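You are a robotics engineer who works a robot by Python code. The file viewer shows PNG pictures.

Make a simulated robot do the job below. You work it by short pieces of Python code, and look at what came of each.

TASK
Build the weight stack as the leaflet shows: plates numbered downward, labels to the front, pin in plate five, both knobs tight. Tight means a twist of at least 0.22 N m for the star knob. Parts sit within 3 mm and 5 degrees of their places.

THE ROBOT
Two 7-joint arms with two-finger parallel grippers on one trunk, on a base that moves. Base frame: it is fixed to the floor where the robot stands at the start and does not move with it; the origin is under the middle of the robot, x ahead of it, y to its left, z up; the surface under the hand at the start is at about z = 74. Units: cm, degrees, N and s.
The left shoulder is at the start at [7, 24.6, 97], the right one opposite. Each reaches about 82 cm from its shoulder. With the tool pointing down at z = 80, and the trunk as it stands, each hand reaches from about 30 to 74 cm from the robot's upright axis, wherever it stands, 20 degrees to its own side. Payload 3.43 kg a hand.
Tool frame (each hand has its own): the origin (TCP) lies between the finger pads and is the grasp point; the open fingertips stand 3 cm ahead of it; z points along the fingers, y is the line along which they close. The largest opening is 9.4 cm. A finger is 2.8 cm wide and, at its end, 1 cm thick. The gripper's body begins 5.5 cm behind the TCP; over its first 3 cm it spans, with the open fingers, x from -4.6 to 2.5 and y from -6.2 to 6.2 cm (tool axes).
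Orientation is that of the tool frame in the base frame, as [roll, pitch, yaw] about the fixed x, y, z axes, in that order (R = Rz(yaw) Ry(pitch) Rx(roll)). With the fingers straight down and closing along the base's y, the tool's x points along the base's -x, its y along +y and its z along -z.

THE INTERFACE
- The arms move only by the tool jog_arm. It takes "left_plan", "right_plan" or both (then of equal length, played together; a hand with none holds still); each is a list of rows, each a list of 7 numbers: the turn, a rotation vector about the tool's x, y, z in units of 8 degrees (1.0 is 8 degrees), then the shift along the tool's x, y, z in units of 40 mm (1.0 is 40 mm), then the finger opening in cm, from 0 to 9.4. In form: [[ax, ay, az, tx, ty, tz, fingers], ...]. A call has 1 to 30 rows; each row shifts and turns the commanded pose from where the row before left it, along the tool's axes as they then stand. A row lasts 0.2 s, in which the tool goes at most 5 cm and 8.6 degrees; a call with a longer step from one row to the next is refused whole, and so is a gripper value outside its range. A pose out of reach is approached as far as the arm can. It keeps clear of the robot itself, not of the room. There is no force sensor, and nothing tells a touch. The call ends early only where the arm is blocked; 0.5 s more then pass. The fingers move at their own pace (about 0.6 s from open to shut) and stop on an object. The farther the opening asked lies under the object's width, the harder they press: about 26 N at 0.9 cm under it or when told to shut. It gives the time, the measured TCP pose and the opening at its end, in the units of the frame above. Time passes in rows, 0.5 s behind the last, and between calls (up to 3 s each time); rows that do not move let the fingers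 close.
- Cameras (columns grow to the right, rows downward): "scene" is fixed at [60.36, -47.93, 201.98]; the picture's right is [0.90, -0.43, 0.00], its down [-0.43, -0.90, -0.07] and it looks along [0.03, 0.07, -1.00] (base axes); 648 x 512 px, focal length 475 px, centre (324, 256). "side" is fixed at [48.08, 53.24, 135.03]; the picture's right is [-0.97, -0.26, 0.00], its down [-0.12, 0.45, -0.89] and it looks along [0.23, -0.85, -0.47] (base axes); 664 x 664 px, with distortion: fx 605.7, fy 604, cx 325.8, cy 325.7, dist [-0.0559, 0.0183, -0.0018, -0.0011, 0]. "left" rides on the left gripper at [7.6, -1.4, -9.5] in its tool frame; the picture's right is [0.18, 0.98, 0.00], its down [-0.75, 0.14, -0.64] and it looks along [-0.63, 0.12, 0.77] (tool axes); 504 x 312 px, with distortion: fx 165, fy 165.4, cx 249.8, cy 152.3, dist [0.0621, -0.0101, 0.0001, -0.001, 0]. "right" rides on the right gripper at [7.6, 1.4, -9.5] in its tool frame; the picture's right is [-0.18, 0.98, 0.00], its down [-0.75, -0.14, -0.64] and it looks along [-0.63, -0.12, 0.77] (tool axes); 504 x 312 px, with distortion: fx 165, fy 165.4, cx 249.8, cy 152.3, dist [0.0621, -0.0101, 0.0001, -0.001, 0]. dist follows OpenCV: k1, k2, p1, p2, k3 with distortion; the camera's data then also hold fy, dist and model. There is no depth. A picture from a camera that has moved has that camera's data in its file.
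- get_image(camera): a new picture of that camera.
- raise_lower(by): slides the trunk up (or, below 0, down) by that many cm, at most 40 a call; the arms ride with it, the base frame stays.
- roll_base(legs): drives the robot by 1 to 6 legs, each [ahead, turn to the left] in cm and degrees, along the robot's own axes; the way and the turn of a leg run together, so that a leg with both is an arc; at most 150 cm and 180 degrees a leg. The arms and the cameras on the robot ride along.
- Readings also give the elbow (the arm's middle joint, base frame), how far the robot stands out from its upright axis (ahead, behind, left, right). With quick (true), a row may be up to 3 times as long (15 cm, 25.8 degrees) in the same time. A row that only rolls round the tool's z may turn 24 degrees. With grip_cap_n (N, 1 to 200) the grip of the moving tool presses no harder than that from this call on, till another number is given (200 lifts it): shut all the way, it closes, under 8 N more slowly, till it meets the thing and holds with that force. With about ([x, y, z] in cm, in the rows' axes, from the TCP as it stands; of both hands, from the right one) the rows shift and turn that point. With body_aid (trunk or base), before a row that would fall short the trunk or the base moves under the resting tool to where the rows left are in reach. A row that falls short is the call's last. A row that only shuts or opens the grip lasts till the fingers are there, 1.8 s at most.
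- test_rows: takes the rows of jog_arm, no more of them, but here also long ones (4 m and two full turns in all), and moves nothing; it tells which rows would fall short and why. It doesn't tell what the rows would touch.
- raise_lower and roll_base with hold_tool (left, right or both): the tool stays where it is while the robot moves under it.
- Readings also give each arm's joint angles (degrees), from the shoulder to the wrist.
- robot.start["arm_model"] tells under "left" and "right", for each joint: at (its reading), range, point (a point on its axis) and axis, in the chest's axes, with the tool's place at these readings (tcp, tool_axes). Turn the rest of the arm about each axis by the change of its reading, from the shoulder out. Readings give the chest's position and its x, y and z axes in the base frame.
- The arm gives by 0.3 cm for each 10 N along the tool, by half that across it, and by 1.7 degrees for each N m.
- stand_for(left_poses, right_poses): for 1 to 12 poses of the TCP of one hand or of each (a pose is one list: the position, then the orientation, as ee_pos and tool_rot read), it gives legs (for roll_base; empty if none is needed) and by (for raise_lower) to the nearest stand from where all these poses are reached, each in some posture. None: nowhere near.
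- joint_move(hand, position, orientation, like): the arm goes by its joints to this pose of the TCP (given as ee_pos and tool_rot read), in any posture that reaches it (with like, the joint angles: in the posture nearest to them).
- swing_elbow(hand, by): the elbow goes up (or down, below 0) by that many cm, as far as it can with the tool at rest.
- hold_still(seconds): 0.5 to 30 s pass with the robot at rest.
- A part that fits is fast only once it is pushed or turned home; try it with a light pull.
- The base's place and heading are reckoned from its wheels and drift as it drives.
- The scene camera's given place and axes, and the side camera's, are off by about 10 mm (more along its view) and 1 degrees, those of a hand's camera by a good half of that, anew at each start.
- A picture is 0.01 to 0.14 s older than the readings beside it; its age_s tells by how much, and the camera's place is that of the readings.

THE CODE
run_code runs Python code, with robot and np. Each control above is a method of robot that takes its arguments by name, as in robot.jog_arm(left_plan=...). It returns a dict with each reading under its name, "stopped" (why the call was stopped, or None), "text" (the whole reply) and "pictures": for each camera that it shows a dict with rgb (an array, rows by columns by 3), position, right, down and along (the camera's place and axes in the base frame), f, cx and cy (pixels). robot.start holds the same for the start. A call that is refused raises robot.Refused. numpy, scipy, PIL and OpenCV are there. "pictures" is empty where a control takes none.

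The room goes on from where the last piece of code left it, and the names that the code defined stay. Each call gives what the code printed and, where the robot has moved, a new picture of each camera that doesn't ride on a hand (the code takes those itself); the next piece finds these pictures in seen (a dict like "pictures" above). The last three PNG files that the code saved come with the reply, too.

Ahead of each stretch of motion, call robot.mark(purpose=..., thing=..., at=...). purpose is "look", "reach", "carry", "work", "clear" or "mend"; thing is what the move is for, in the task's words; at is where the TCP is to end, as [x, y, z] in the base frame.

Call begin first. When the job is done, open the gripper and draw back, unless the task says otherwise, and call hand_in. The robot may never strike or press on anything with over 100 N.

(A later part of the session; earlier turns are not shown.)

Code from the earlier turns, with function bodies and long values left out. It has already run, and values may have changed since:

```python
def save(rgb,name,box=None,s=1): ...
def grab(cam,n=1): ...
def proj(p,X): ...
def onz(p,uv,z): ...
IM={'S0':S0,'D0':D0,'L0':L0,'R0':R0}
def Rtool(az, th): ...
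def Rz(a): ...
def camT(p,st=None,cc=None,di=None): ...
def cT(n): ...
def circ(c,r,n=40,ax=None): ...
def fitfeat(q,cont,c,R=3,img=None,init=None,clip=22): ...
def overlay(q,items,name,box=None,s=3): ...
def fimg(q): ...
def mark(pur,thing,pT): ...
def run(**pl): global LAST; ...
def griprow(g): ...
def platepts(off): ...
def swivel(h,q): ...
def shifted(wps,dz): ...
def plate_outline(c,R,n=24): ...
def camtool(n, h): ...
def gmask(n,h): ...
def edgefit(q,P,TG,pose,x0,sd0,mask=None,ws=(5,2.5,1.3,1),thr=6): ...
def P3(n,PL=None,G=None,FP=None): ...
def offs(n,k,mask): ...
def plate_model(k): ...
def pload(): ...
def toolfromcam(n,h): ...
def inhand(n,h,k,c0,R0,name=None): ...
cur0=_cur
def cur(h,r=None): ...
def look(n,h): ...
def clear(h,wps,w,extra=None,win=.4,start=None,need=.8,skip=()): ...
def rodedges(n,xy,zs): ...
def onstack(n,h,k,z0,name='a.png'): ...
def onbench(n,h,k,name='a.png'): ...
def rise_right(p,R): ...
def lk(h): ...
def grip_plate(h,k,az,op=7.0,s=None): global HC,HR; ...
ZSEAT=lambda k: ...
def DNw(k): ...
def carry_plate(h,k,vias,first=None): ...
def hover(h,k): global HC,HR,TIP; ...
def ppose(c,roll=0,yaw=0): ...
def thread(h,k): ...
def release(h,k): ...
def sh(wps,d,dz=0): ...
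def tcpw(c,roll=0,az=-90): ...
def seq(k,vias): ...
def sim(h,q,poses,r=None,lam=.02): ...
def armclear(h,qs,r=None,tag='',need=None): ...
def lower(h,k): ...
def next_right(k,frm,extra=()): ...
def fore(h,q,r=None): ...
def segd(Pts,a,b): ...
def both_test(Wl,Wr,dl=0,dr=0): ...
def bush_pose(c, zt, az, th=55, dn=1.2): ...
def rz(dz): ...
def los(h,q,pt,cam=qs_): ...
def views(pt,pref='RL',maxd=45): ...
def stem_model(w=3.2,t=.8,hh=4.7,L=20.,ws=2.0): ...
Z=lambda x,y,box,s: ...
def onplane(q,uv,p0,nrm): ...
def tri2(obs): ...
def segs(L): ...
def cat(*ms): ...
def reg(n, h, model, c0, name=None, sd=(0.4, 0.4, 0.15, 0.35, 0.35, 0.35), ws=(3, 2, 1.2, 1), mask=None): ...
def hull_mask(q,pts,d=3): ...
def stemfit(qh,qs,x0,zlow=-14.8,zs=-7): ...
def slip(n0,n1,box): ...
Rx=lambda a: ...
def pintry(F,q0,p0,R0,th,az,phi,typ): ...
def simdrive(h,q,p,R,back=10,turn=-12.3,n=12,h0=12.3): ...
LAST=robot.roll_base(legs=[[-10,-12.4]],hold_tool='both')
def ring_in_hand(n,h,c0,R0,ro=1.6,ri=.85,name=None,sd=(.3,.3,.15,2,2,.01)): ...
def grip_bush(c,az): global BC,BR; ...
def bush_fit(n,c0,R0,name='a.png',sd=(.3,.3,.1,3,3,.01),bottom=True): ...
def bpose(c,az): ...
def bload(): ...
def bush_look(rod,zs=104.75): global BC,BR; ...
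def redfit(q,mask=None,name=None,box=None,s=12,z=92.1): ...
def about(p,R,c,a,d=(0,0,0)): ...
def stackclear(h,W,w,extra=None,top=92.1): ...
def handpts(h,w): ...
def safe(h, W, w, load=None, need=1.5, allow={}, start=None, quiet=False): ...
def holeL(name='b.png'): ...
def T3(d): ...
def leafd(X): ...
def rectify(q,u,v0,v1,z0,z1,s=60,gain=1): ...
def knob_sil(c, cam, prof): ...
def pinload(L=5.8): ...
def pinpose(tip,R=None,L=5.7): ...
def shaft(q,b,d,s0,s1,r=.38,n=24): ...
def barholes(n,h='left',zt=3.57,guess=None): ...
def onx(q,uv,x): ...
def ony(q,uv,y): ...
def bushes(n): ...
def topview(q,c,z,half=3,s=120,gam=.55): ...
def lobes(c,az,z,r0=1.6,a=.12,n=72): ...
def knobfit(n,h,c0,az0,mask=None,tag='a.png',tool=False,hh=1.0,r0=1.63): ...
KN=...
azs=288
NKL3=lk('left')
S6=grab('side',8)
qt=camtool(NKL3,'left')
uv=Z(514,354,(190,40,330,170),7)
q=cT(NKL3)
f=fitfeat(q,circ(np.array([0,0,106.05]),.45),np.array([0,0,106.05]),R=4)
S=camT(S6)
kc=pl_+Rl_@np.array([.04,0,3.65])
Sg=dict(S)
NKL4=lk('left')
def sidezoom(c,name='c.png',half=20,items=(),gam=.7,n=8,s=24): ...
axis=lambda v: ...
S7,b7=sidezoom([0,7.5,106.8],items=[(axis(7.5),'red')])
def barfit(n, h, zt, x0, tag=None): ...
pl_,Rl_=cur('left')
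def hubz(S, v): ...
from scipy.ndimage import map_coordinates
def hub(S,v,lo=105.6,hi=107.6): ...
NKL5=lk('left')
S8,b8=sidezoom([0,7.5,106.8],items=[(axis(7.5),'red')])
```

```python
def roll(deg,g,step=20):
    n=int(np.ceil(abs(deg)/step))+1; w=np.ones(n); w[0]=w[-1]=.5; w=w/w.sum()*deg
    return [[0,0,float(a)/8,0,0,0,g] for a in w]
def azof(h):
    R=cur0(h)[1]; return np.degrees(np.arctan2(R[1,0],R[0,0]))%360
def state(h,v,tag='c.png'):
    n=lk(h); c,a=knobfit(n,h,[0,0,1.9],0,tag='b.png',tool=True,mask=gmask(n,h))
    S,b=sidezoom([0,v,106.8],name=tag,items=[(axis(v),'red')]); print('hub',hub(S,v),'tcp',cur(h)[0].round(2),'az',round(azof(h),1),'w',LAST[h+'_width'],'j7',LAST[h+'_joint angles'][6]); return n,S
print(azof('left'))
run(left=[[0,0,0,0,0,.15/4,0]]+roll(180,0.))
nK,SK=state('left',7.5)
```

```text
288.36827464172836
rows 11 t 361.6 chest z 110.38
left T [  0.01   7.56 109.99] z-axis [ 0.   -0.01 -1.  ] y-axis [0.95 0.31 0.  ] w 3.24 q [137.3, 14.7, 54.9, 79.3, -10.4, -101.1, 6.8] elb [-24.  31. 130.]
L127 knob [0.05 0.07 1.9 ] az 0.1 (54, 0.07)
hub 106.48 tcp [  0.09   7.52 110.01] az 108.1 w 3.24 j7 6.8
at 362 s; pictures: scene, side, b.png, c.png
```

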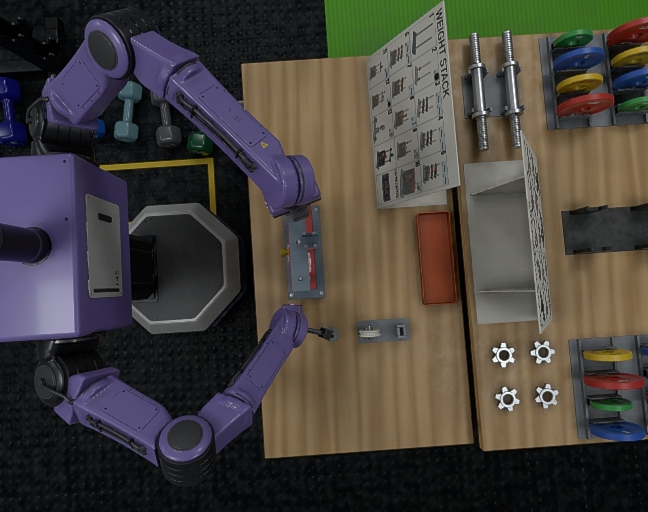

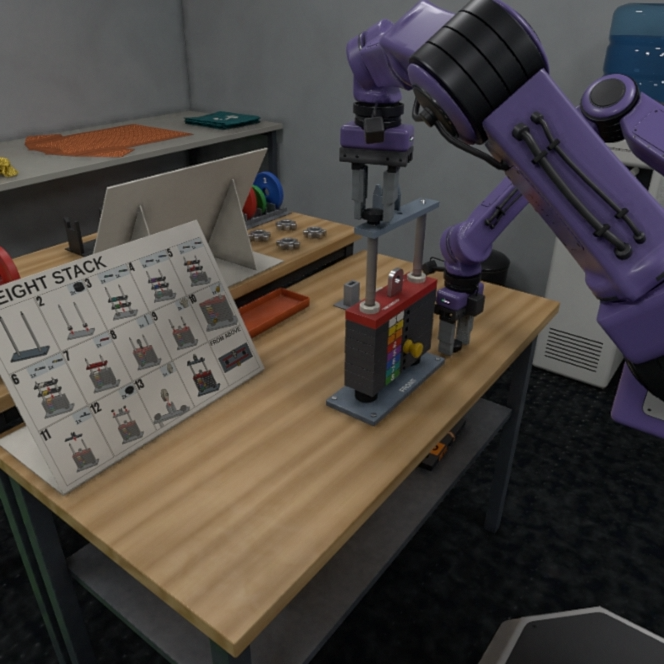

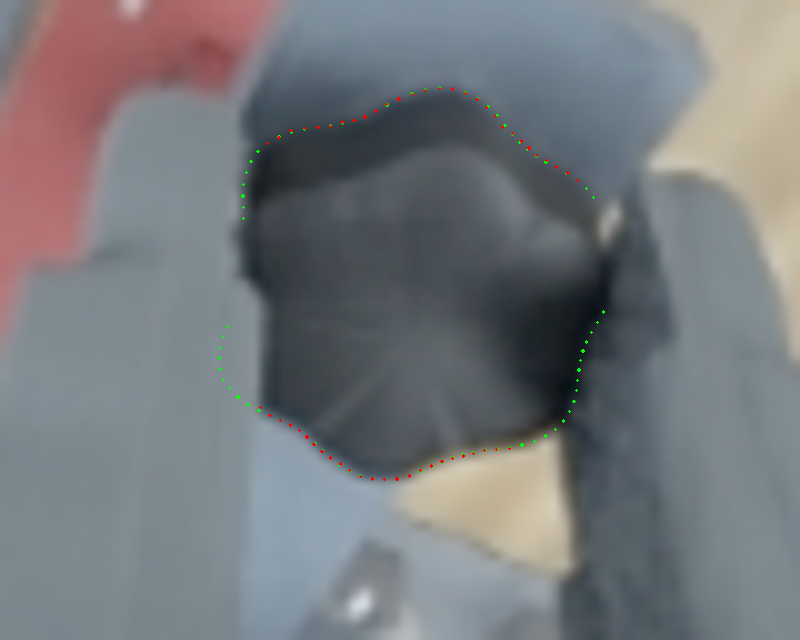

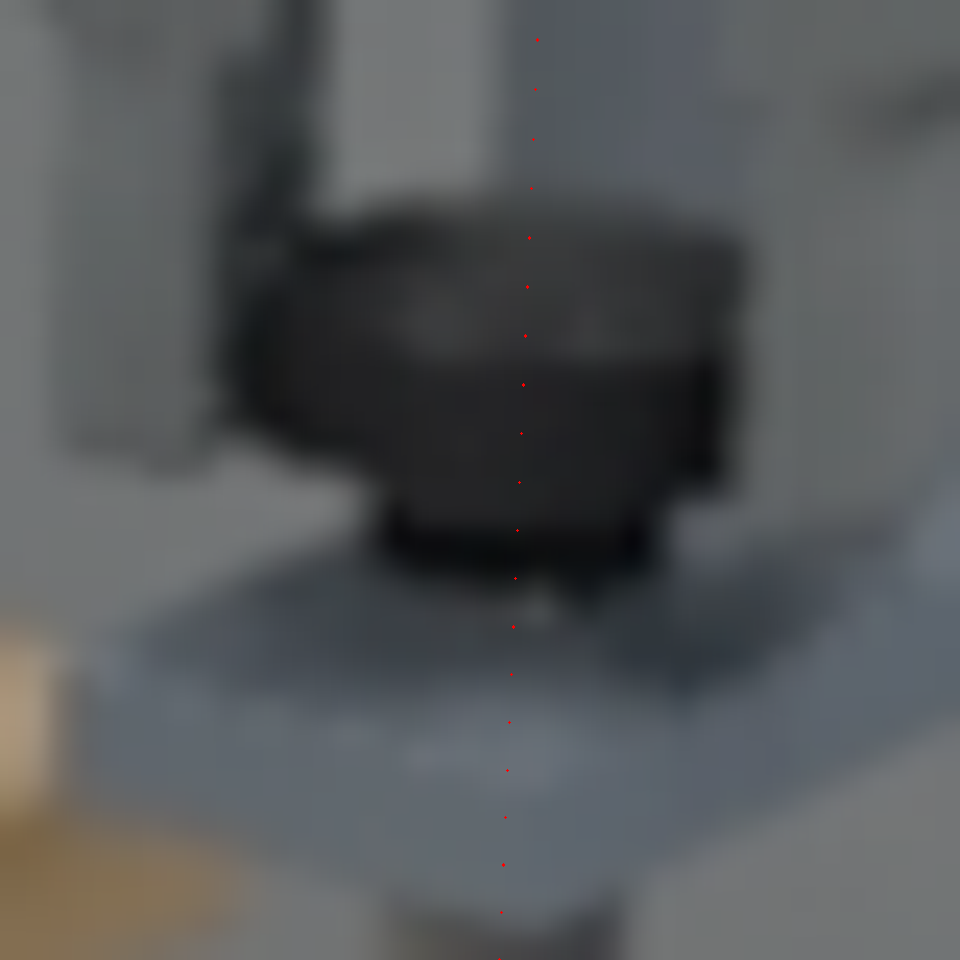

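```python
print([l for l in LAST['text'].split('\n') if 'allow' in l]); print(robot.test_rows(left_plan=roll(180,0.,23))['text'])
def knobshift(Sa,Sb,v,z0=106.3,z1=108.4):
    # vertical shift of the knob between two side pictures, from the brightness profile down its middle
    def prof(S):
        img=fimg(S); c=np.array([-.05,v,0]); d=(S['position']-c); d[2]=0; d/=np.linalg.norm(d); e=np.array([-d[1],d[0],0]); zs=np.arange(105.5,109.6,.01)
        P=np.array([[c+e*s+[0,0,z] for s in np.linspace(-.6,.6,9)] for z in zs]); uv=proj(S,P.reshape(-1,3)); return zs,map_coordinates(img,[uv[:,1],uv[:,0]],order=3).reshape(len(zs),-1).mean(1)
    zs,a=prof(Sa); _,b=prof(Sb); return zs,a,b
run(left=roll(180,0.,23))
nK2,SK2=state('left',7.5)
```

```text
["left joints allow a turn about the tool's z of: [230.0, -200.0]"]
every row is in reach
rows 9 t 363.8 chest z 110.5
left T [ -0.02   7.56 109.98] z-axis [-0. -0. -1.] y-axis [-0.95 -0.31  0.  ] w 3.24 q [104.4, 21.5, 101.0, 79.3, -26.3, -138.7, -137.9] elb [-18.  34. 118.]
L128 knob [0.04 0.07 1.9 ] az 0.3 (55, 0.08)
hub 106.78 tcp [ -0.09   7.53 109.96] az 288.1 w 3.24 j7 -137.9
at 364 s; pictures: scene, side, b.png, c.png
```

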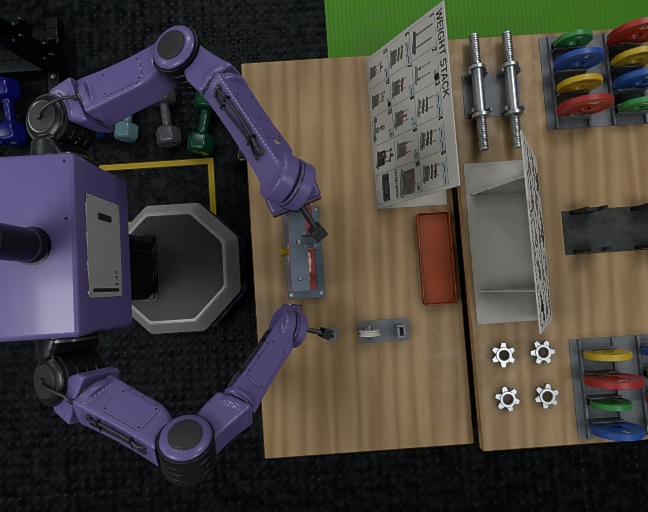

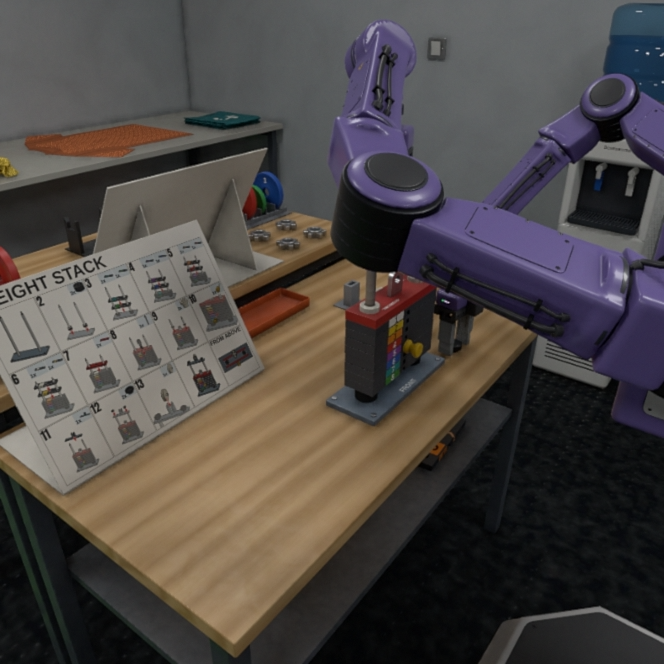

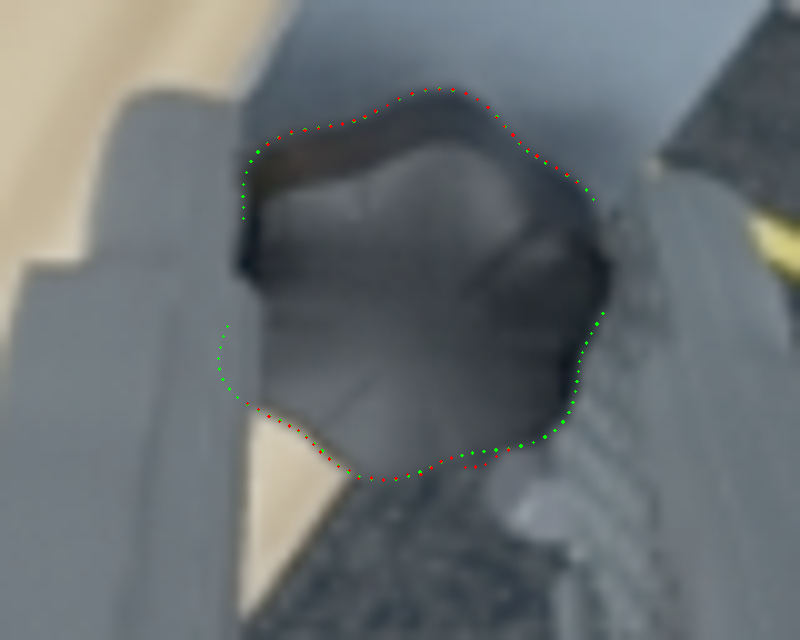

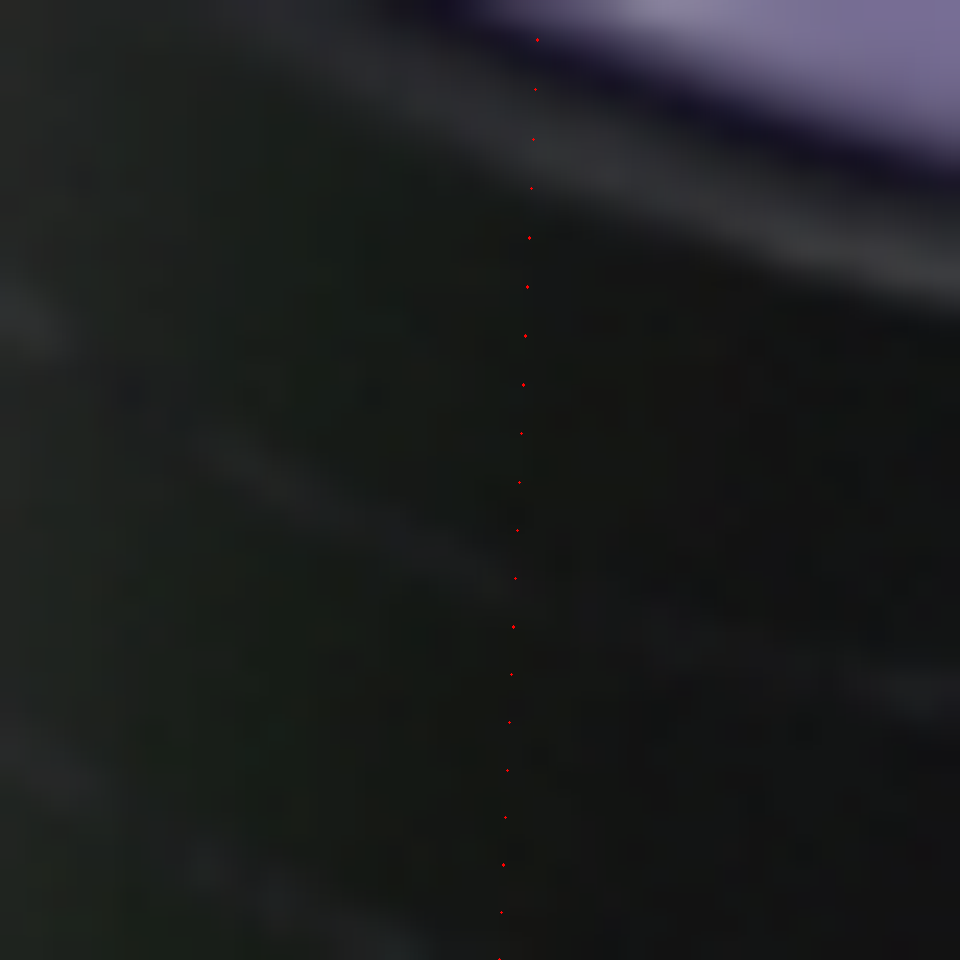

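```python
save(np.hstack([IM[NKL5]['rgb'][:170,170:370],IM[nK2]['rgb'][:170,170:370]]),'a.png',s=3.5)
def bardepth(n,h,v,az,tag=None,z0=4.0):
    # pose of the bar's top face (stud place) in the tool frame
    q=camtool(n,h); sgn=1 if v>0 else -1
    P,TG=cat(segs([([1.7,-17,0],[1.7,2.2,0],80),([-1.7,-17,0],[-1.7,2.2,0],80),([-1.6,2.4,0],[1.6,2.4,0],14)]),circ(np.array([0,-7.5,0]),.45,24))
    keep=~((P[:,0]>1.6)&(abs(P[:,1]+7.5)<2.2)); P=P[keep]*[1,sgn,1]; TG=TG[keep]*[1,sgn,1]
    pose=lambda x:(np.array([x[0],x[1],z0+x[2]]),Rtool(az+x[3],0).T)
    m=gmask(n,h)|hull_mask(q,KN,3)
    x,c,R,e,st=edgefit(q,P,TG,pose,np.zeros(4),np.array([.3,.3,.5,2]),m,ws=(4,2.5,1.3,1))
    if tag: overlay(q,[(proj(q,P@R.T+c),'lime'),(e,'red')],tag,box=(150,0,400,190),s=4)
    print(n,'bar',c.round(3),round(x[3],2),st); return c
bardepth(NKL4,'left',7.5,288.3,z0=4.8); bardepth(NKL5,'left',7.5,288.3,z0=4.1); bardepth(nK2,'left',7.5,288.2,tag='b.png');
```

```text
L125 bar [ 0.2  -0.43  3.4 ] 0.18 (69, 0.14)
L126 bar [ 0.18 -0.15  3.33] -0.05 (71, 0.1)
L128 bar [ 0.18 -0.15  3.19] -0.05 (70, 0.09)
at 364 s; pictures: a.png, b.png
```

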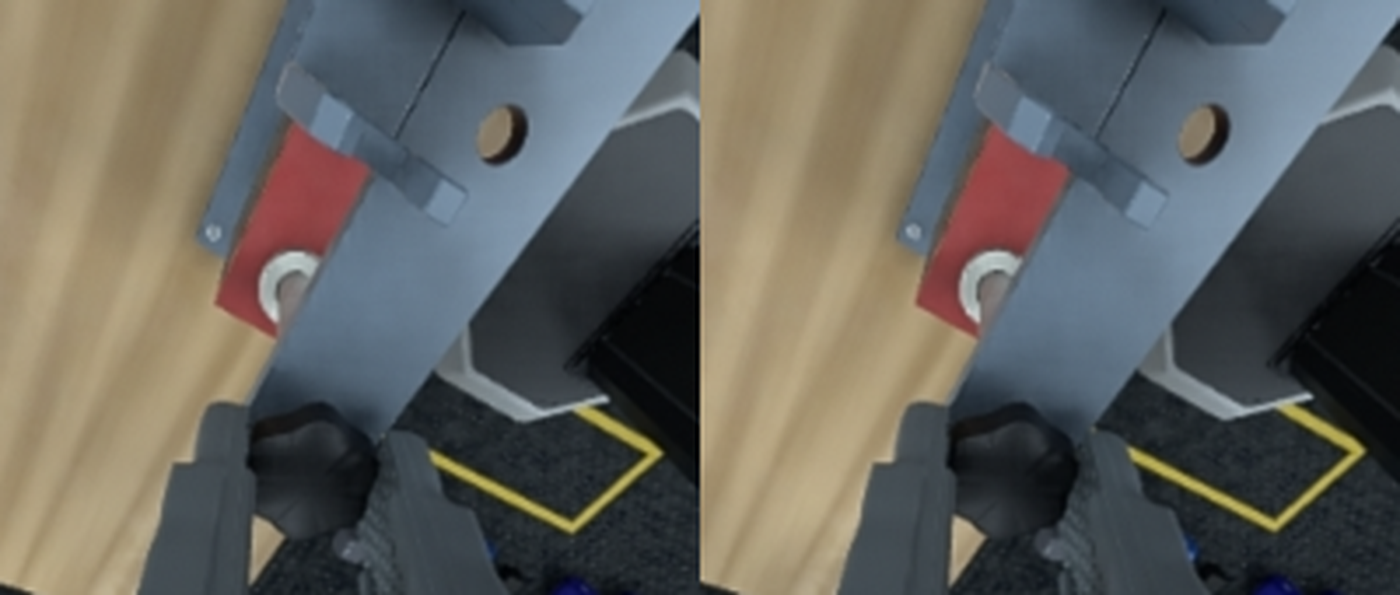

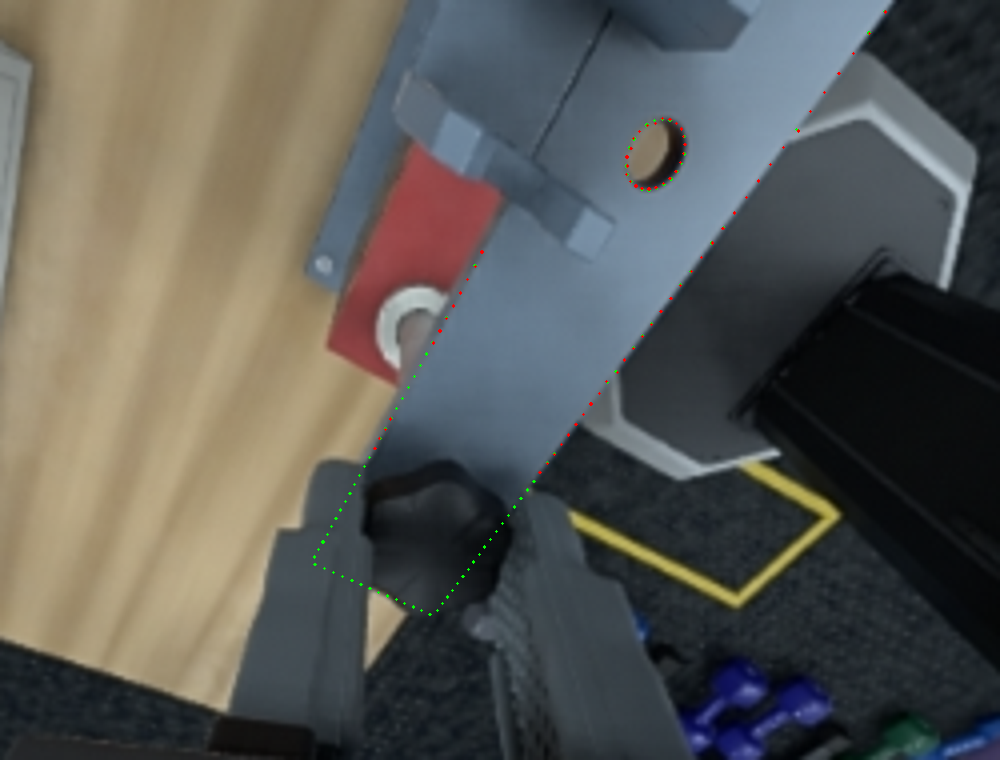

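```python
def rewind(h,deg=360):
    run(**{h:griprow(4.6)+roll(-deg,4.6,23.9)})
rewind('left')
n=lk('left'); c,a=knobfit(n,'left',[0,0,1.85],0,tag='b.png',tool=True,mask=gmask(n,'left')); bardepth(n,'left',7.5,azof('left'),z0=3.3)
S,b=sidezoom([0,7.5,106.8],items=[(axis(7.5),'red')]); print('hub',hub(S,7.5),cur('left')[0],azof('left'))
print([l for l in LAST['text'].split('\n') if 'allow' in l])
```

```text
rows 18 t 368.2 chest z 110.5
left T [  0.02   7.6  109.88] z-axis [-0. -0. -1.] y-axis [-0.95 -0.31  0.01] w 4.66 q [156.8, -14.5, 14.7, 79.3, 33.7, -88.9, 151.7] elb [-31.  18. 135.]
L129 knob [-0.01  0.14  1.85] az 0.0 (84, 0.22)
L129 bar [ 0.19 -0.13  3.03] -0.14 (72, 0.08)
hub 106.43 [  0.01   7.65 109.9 ] 288.1682746417284
["left joints allow a turn about the tool's z of: [360.0, -20.0]"]
at 368 s; pictures: scene, side, b.png, c.png
```

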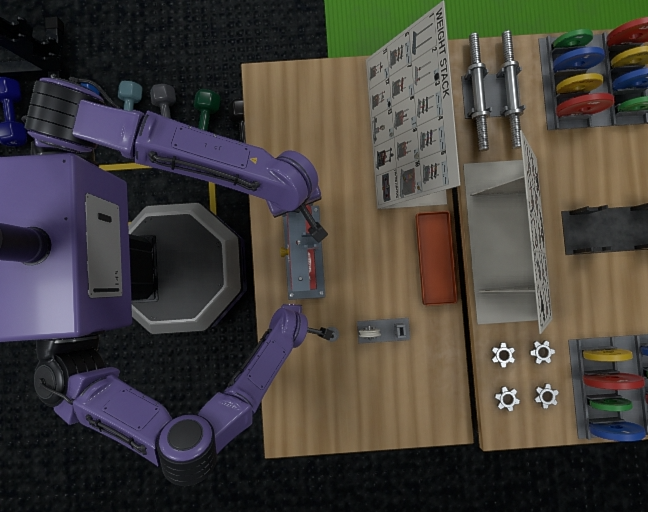

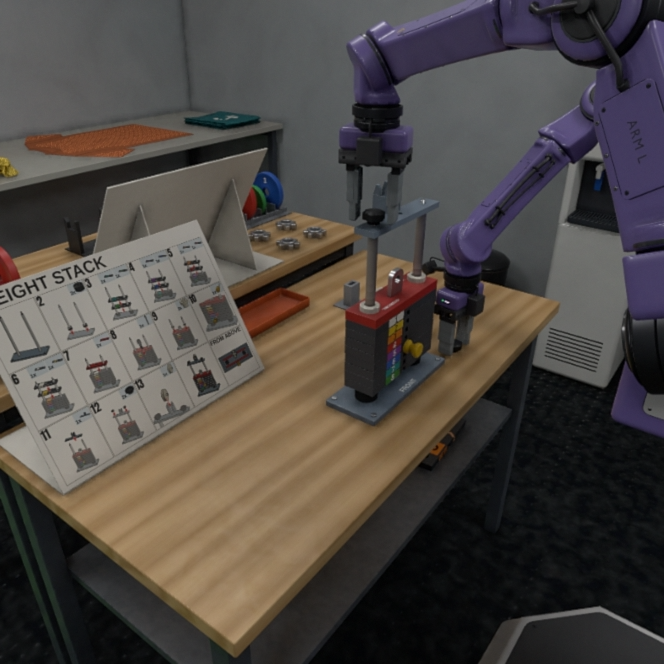

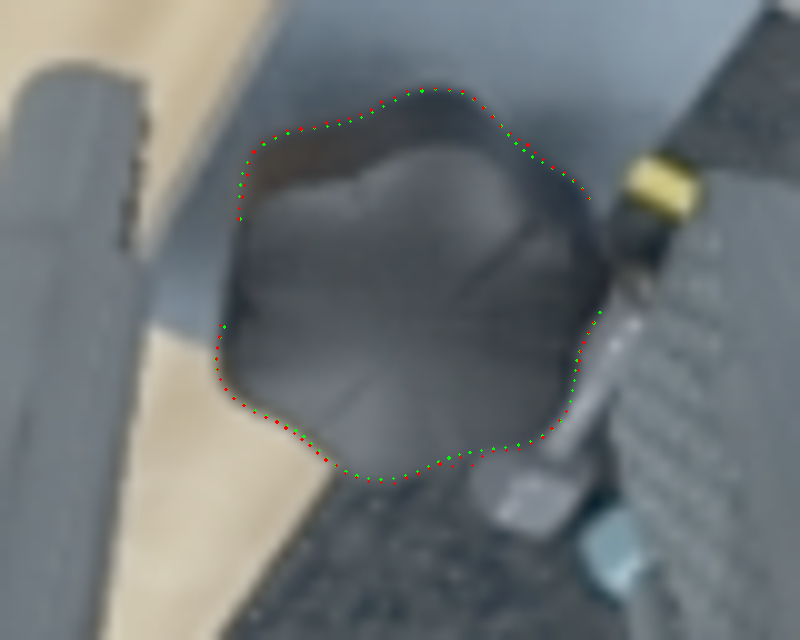

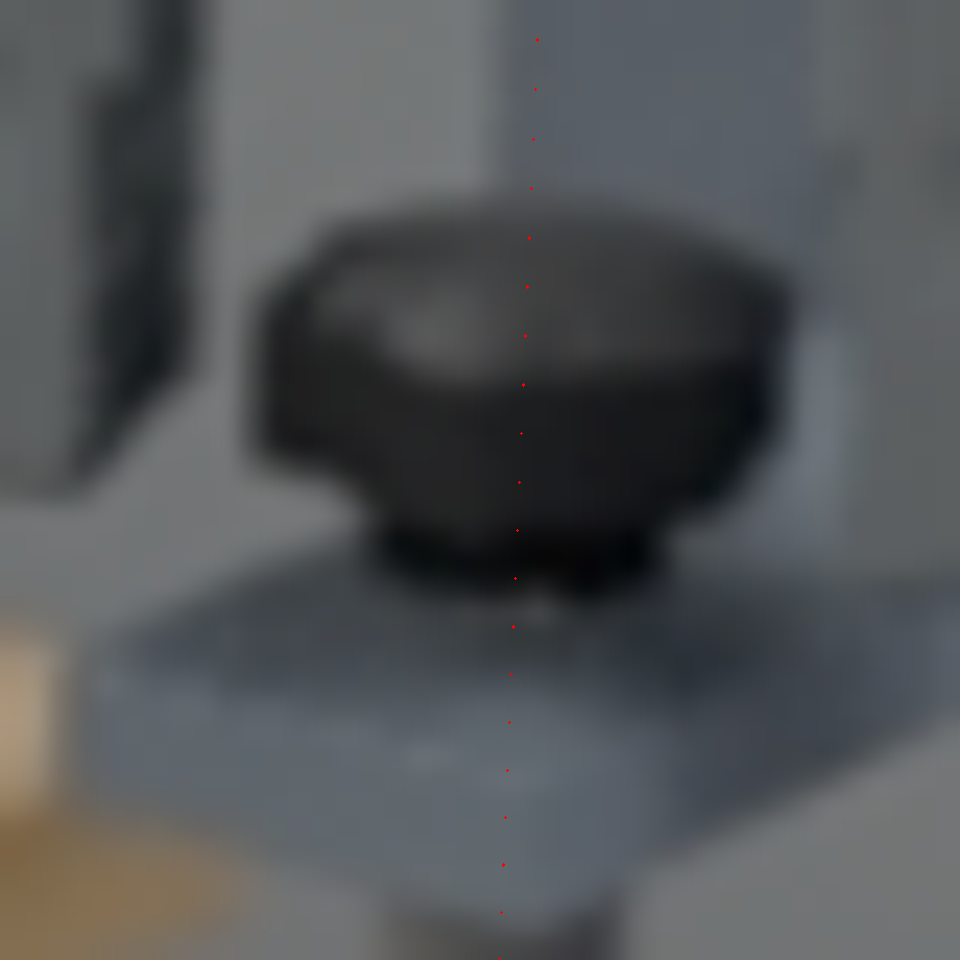

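```python
def stroke(h,deg=360,dz=.1):
    run(**{h:griprow(0.)})
    w=LAST[h+'_width']; assert 3.1<w<3.4,w
    run(**{h:[[0,0,0,0,0,dz/4,0.]]+roll(deg,0.,23.9)})
    n=lk(h); c,a=knobfit(n,h,[0,0,1.85],0,tag=None,tool=True,mask=gmask(n,h)); print('   w',LAST[h+'_width'],'az',round(azof(h),1)); return a
def check(h,v,tag='c.png'):
    n=lk(h); c,a=knobfit(n,h,[0,0,1.85],0,tag='b.png',tool=True,mask=gmask(n,h))
    S,b=sidezoom([0,v,106.8],name=tag,items=[(axis(v),'red')]); z=hub(S,v); print('   hub',z,cur(h)[0].round(2),round(azof(h),1)); return z,a,S
zprev=106.43; SS={0:S}
for k in(1,2):
    a=stroke('left',dz=.08 if k==1 else .12)
    if abs(a)>4 or LAST['left_width']>3.32: print('slipped'); break
    rewind('left'); z,a,SS[k]=check('left',7.5,'c.png' if k==2 else 'a.png')
    if not .07<zprev-z<.2: break
    zprev=z
```

```text
rows 1 t 369.4 chest z 110.5
left T [ -0.01   7.58 109.88] z-axis [-0. -0. -1.] y-axis [-0.95 -0.31  0.01] w 3.25 q [156.9, -14.5, 14.7, 79.4, 33.7, -88.9, 151.7] elb [-31.  18. 135.]
rows 18 t 373.5 chest z 110.39
left T [ -0.04   7.66 109.61] z-axis [-0.  0. -1.] y-axis [-0.95 -0.31  0.  ] w 3.25 q [103.0, 21.3, 102.7, 79.4, -26.2, -140.7, -136.1] elb [-18.  34. 117.]
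L130 knob [0.   0.09 1.85] az 0.0 (50, 0.15)
   w 3.25 az 288.2
rows 18 t 377.9 chest z 110.42
left T [  0.09   7.63 109.71] z-axis [-0. -0. -1.] y-axis [-0.95 -0.31  0.  ] w 4.65 q [156.5, -13.3, 15.9, 79.4, 31.8, -88.6, 152.9] elb [-31.  19. 135.]
L131 knob [-0.03  0.14  1.85] az 0.2 (86, 0.22)
   hub 106.29 [ -0.01   7.53 109.68] 288.2
rows 1 t 379.1 chest z 110.42
left T [  0.04   7.62 109.68] z-axis [-0. -0. -1.] y-axis [-0.95 -0.31  0.  ] w 3.22 q [156.5, -13.2, 16.0, 79.5, 31.7, -88.6, 152.6] elb [-31.  19. 135.]
rows 18 t 383.2 chest z 110.24
left T [ -0.17   7.5  109.55] z-axis [ 0.  0. -1.] y-axis [-0.95 -0.31 -0.  ] w 3.22 q [103.3, 21.5, 102.3, 79.6, -26.5, -140.0, -136.9] elb [-18.  34. 117.]
L132 knob [-0.01  0.08  1.85] az -0.3 (50, 0.15)
   w 3.22 az 288.0
rows 18 t 387.6 chest z 110.26
left T [ -0.19   7.54 109.56] z-axis [-0. -0. -1.] y-axis [-0.95 -0.31  0.  ] w 4.64 q [156.7, -13.5, 15.8, 79.7, 32.0, -88.4, 152.5] elb [-31.  19. 135.]
L133 knob [0.02 0.08 1.85] az -0.2 (88, 0.22)
   hub 106.13 [ -0.07   7.61 109.56] 288.2
at 388 s; pictures: scene, side, a.png, b.png, c.png
```

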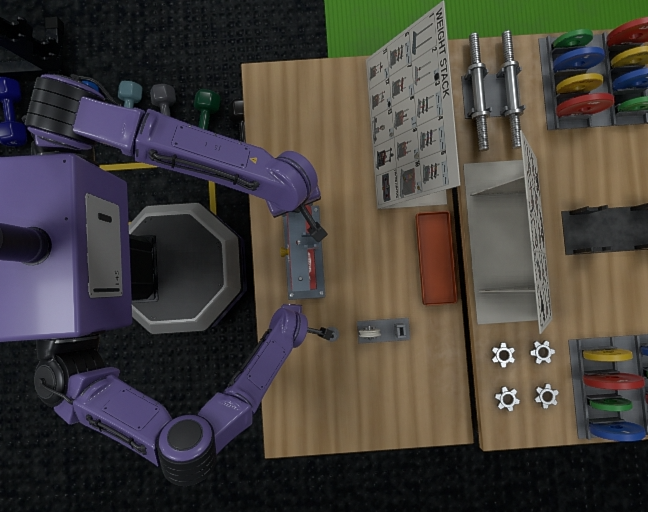

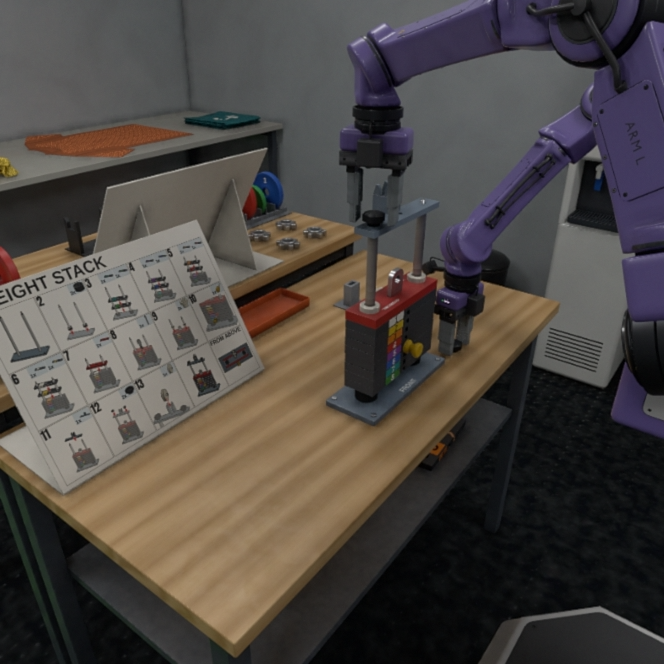

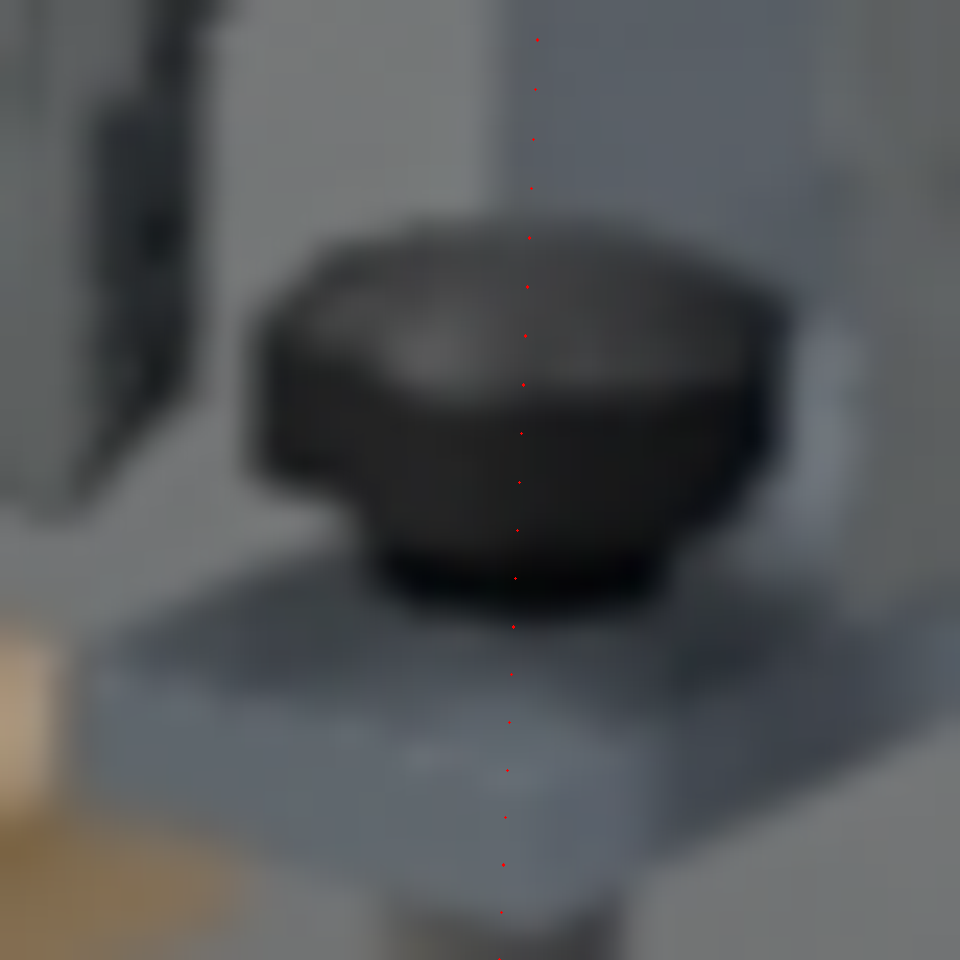

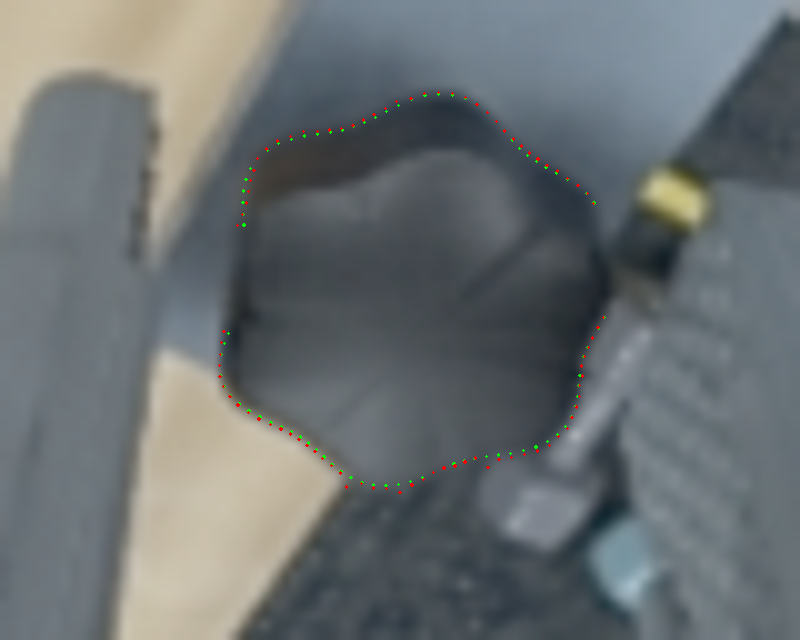

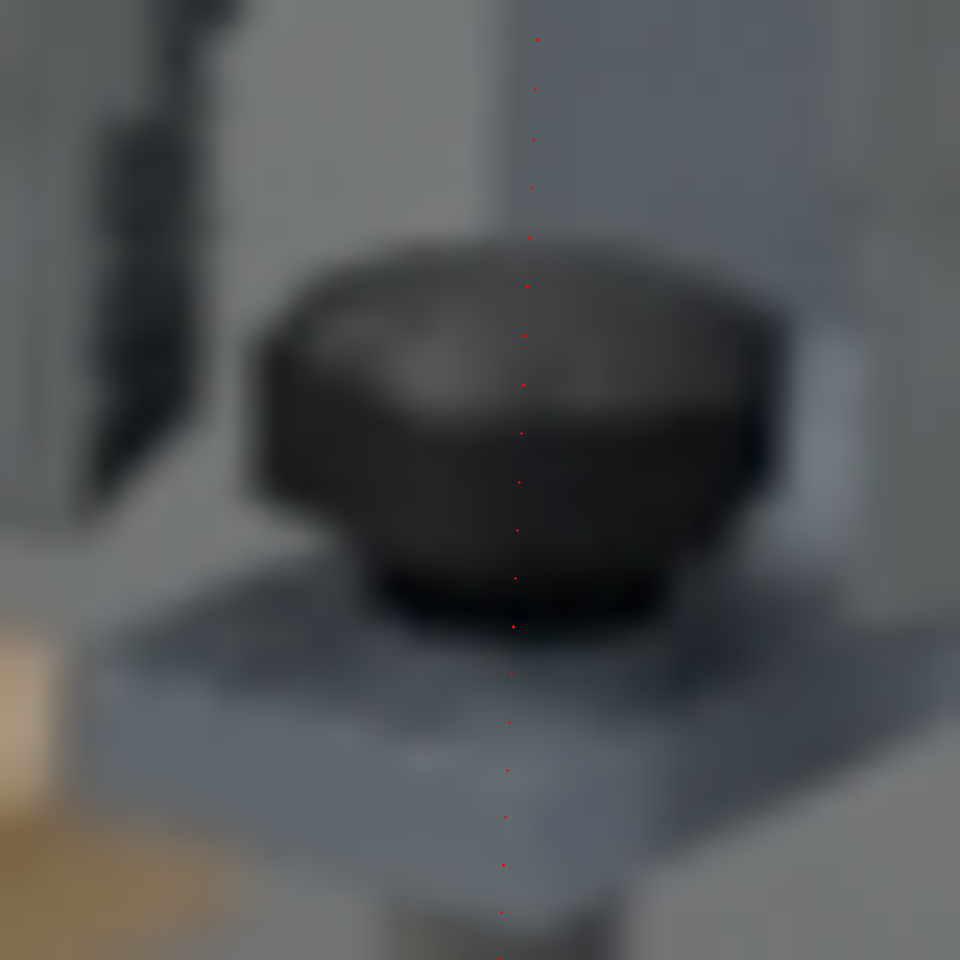

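```python
def kyaw(n,h,zt=1.85):
    # knob's yaw in the tool frame (tool-frame angle; the knob left behind shows as negative)
    best=None; import io,contextlib
    for a0 in(0,-10,-20,-30,-40,-50):
        q=camtool(n,h); P0,T0=lobes([0,0],0,0.,r0=1.63,a=.115,n=96); c0=np.array([.02,.08*(h=='left'),zt]); d=(q['position']-c0)[:2]; d/=np.linalg.norm(d); d=Rz(-a0)[:2,:2]@d
        near=(P0[:,:2]@d)>.5; far=(P0[:,:2]@d)<.1; P=np.vstack([P0[far]+[0,0,.05],P0[near]+[0,0,1.]]); TG=np.vstack([T0[far],T0[near]])
        x,c,R,e,st=edgefit(q,P,TG,lambda x:(c0+[x[0],x[1],0],Rz(a0+x[2])),np.zeros(3),np.array([.15,.15,10]),gmask(n,h),ws=(3,2,1.5))
        sc=st[1]/max(st[0],1)
        if st[0]>30 and(best is None or sc<best[0]): best=(sc,(a0+x[2]+50)%60-50,st,c.round(2))
    return best[1:]
def nudge(h,deg):
    AZC[h]-=deg; run(**{h:roll(deg,0.,20)}); n=lk(h); a,st,c=kyaw(n,h)
    lag=(azof(h)-AZC[h]+180)%360-180; print('   ',n,'knob yaw',round(a,1),st,c,'w',LAST[h+'_width'],'lag',round(lag,2)); return a,lag,LAST[h+'_width'],n
AZC={'left':288.15}
run(left=griprow(0.)+[[0,0,0,0,0,.04/4,0.]]); w0=LAST['left_width']
tot=0
for deg in(70,35,35,35,35,35,35,35,35):
    a,lag,w,n=nudge('left',deg); tot+=deg
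    if abs(a)>3 or w>w0+.08 or lag>.6: break
print('turned',tot); save(np.clip((IM[n]['rgb']/255.)**.7*255,0,255),'a.png',box=(210,90,310,175),s=10)
```

```text
rows 2 t 388.7 chest z 110.26
left T [ -0.17   7.53 109.54] z-axis [-0. -0. -1.] y-axis [-0.95 -0.31  0.  ] w 3.23 q [156.6, -13.5, 15.8, 79.6, 31.9, -88.4, 152.5] elb [-31.  19. 135.]
rows 5 t 390.2 chest z 110.28
left T [ -0.01   7.51 109.54] z-axis [ 0.  0. -1.] y-axis [-0.61  0.79  0.  ] w 3.23 q [151.5, -1.4, 29.4, 79.6, 13.2, -89.2, 94.6] elb [-29.  24. 134.]
    L134 knob yaw -1.7 (57, 0.17) [0.02 0.11 1.85] w 3.23 lag -0.48
rows 3 t 391.2 chest z 110.39
left T [  0.09   7.5  109.57] z-axis [ 0.  0. -1.] y-axis [-0.05  1.    0.  ] w 3.23 q [147.3, 4.6, 37.5, 79.5, 3.9, -91.6, 67.2] elb [-27.  26. 134.]
    L135 knob yaw -0.2 (49, 0.14) [0.02 0.09 1.85] w 3.23 lag -0.08
rows 3 t 392.2 chest z 110.34
left T [  0.07   7.44 109.55] z-axis [ 0.  0. -1.] y-axis [0.53 0.85 0.  ] w 3.23 q [142.5, 10.3, 46.1, 79.7, -4.4, -95.5, 39.6] elb [-26.  29. 132.]
    L136 knob yaw -0.2 (53, 0.16) [0.01 0.08 1.85] w 3.23 lag -0.18
rows 3 t 393.2 chest z 110.34
left T [  0.07   7.42 109.51] z-axis [ 0. -0. -1.] y-axis [0.92 0.39 0.  ] w 3.23 q [136.9, 14.8, 54.9, 79.8, -11.2, -100.3, 11.7] elb [-24.  31. 130.]
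    L137 knob yaw -0.3 (52, 0.16) [0.02 0.09 1.85] w 3.23 lag -0.28
rows 3 t 394.2 chest z 110.28
left T [ -0.08   7.49 109.51] z-axis [ 0. -0. -1.] y-axis [ 0.98 -0.21  0.  ] w 3.23 q [131.1, 18.2, 63.4, 79.9, -16.4, -105.9, -16.9] elb [-23.  32. 128.]
    L138 knob yaw -0.3 (53, 0.16) [0.02 0.09 1.85] w 3.23 lag -0.18
rows 3 t 395.2 chest z 110.26
left T [ -0.13   7.52 109.5 ] z-axis [-0. -0. -1.] y-axis [ 0.69 -0.73  0.  ] w 3.23 q [125.0, 20.7, 72.1, 80.0, -20.5, -112.2, -45.2] elb [-21.  34. 126.]
    L139 knob yaw -0.5 (49, 0.17) [0.02 0.1  1.85] w 3.23 lag 0.12
rows 3 t 396.2 chest z 110.29
left T [ -0.09   7.59 109.54] z-axis [-0.01 -0.   -1.  ] y-axis [ 0.14 -0.99  0.  ] w 3.23 q [118.6, 21.9, 80.9, 79.5, -23.3, -119.4, -74.2] elb [-20.  34. 123.]
    L140 knob yaw -0.5 (54, 0.12) [0.02 0.09 1.85] w 3.23 lag -0.28
rows 3 t 397.5 chest z 110.25
left T [ -0.08   7.65 109.53] z-axis [-0.  0. -1.] y-axis [-0.45 -0.89  0.  ] w 3.23 q [111.8, 22.3, 90.5, 79.5, -25.6, -128.0, -101.7] elb [-19.  34. 121.]
    L141 knob yaw -1.4 (53, 0.11) [0.02 0.09 1.85] w 3.23 lag 0.02
rows 3 t 398.5 chest z 110.32
left T [ -0.07   7.57 109.55] z-axis [-0.    0.01 -1.  ] y-axis [-0.88 -0.47 -0.  ] w 3.23 q [105.1, 21.7, 99.3, 79.5, -26.6, -136.9, -129.2] elb [-18.  34. 118.]
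    L142 knob yaw -0.7 (52, 0.15) [0.01 0.09 1.85] w 3.23 lag 0.02
turned 350
at 398 s; pictures: scene, side, a.png
```

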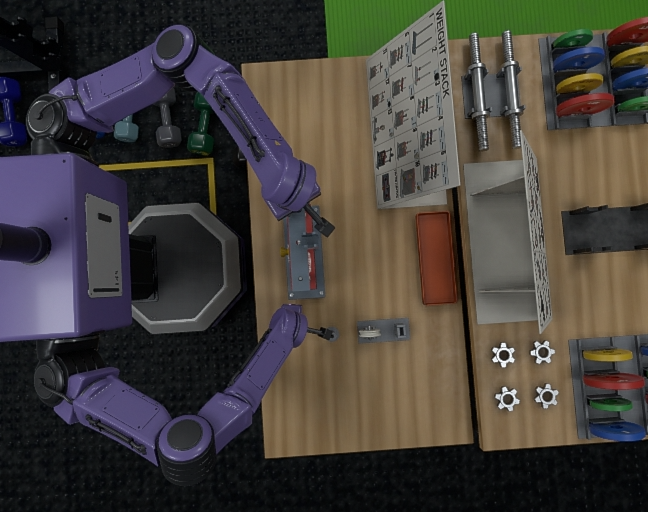

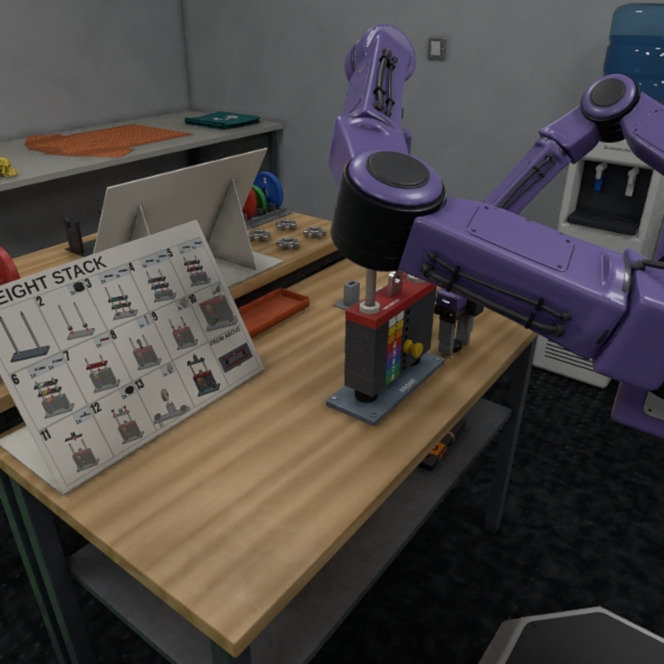

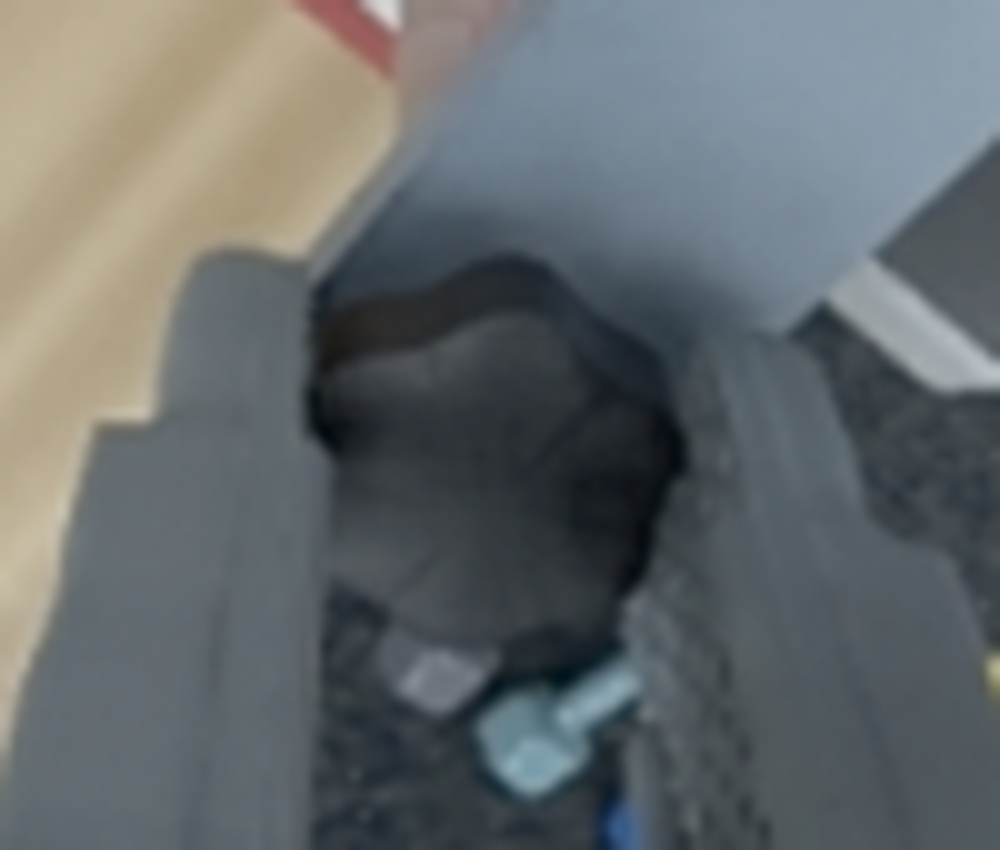

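```python
az=288.15
bardepth('L133','left',7.5,288.15,z0=3.05); bardepth('L132','left',7.5,288.15,z0=3.05); bardepth('L130','left',7.5,288.15,z0=3.1)
for n,deg in zip(range(134,143),(70,35,35,35,35,35,35,35,35)):
    az-=deg
    try: bardepth('L%d'%n,'left',7.5,az,z0=3.05)
    except Exception as e: print(n,e)
print([l for l in LAST['text'].split('\n') if 'allow' in l])
```

```text
L133 bar [ 0.21 -0.18  2.79] 0.0 (71, 0.07)
L132 bar [ 0.18 -0.16  2.79] -0.07 (65, 0.11)
L130 bar [ 0.2  -0.16  2.94] 0.21 (71, 0.1)
L134 bar [0.32 0.21 2.78] -0.25 (80, 0.09)
L135 bar [0.44 0.23 2.88] -0.1 (133, 0.08)
L136 bar [0.27 0.01 3.3 ] 0.01 (114, 0.14)
L137 bar [-0.27 -0.28  3.12] -1.06 (16, 0.17)
L138 bar [0.19 0.08 3.28] 0.83 (49, 0.19)
L139 bar [0.4  0.05 2.82] 0.67 (28, 0.05)
L140 bar [-0.89  1.13  4.67] 0.26 (67, 0.2)
L141 bar [ 0.17 -0.74  2.71] 0.04 (105, 0.08)
L142 bar [ 0.25 -0.2   2.75] 0.51 (77, 0.1)
["left joints allow a turn about the tool's z of: [60.0, -360.0]"]
at 398 s; pictures: none, as the robot has not moved
```

```python
a,lag,w,n=nudge('left',10); bardepth(n,'left',7.5,AZC['left'],z0=2.8)
if abs(a)<3:
    a,lag,w,n=nudge('left',28); bardepth(n,'left',7.5,AZC['left'],z0=2.8)
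save(np.clip((IM[n]['rgb']/255.)**.7*255,0,255),'a.png',box=(210,90,310,175),s=10)
```

```text
rows 2 t 399.2 chest z 110.31
left T [ -0.06   7.59 109.55] z-axis [-0.  0. -1.] y-axis [-0.95 -0.32  0.  ] w 3.23 q [103.6, 21.6, 101.5, 79.7, -26.6, -139.0, -137.1] elb [-17.  34. 117.]
    L143 knob yaw -0.5 (49, 0.15) [0.01 0.09 1.85] w 3.23 lag 0.22
L143 bar [ 0.21 -0.17  2.66] 0.36 (62, 0.11)
rows 3 t 400.4 chest z 110.4
left T [  0.02   7.67 109.49] z-axis [-0.01 -0.   -1.  ] y-axis [-0.99  0.16  0.01] w 3.23 q [98.2, 20.4, 108.9, 79.7, -25.6, -147.9, -157.6] elb [-17.  34. 115.]
    L144 knob yaw -1.1 (53, 0.15) [0.01 0.09 1.85] w 3.23 lag 0.52
L144 bar [ 0.19 -0.03  2.74] 0.79 (59, 0.1)
at 400 s; pictures: scene, side, a.png
```

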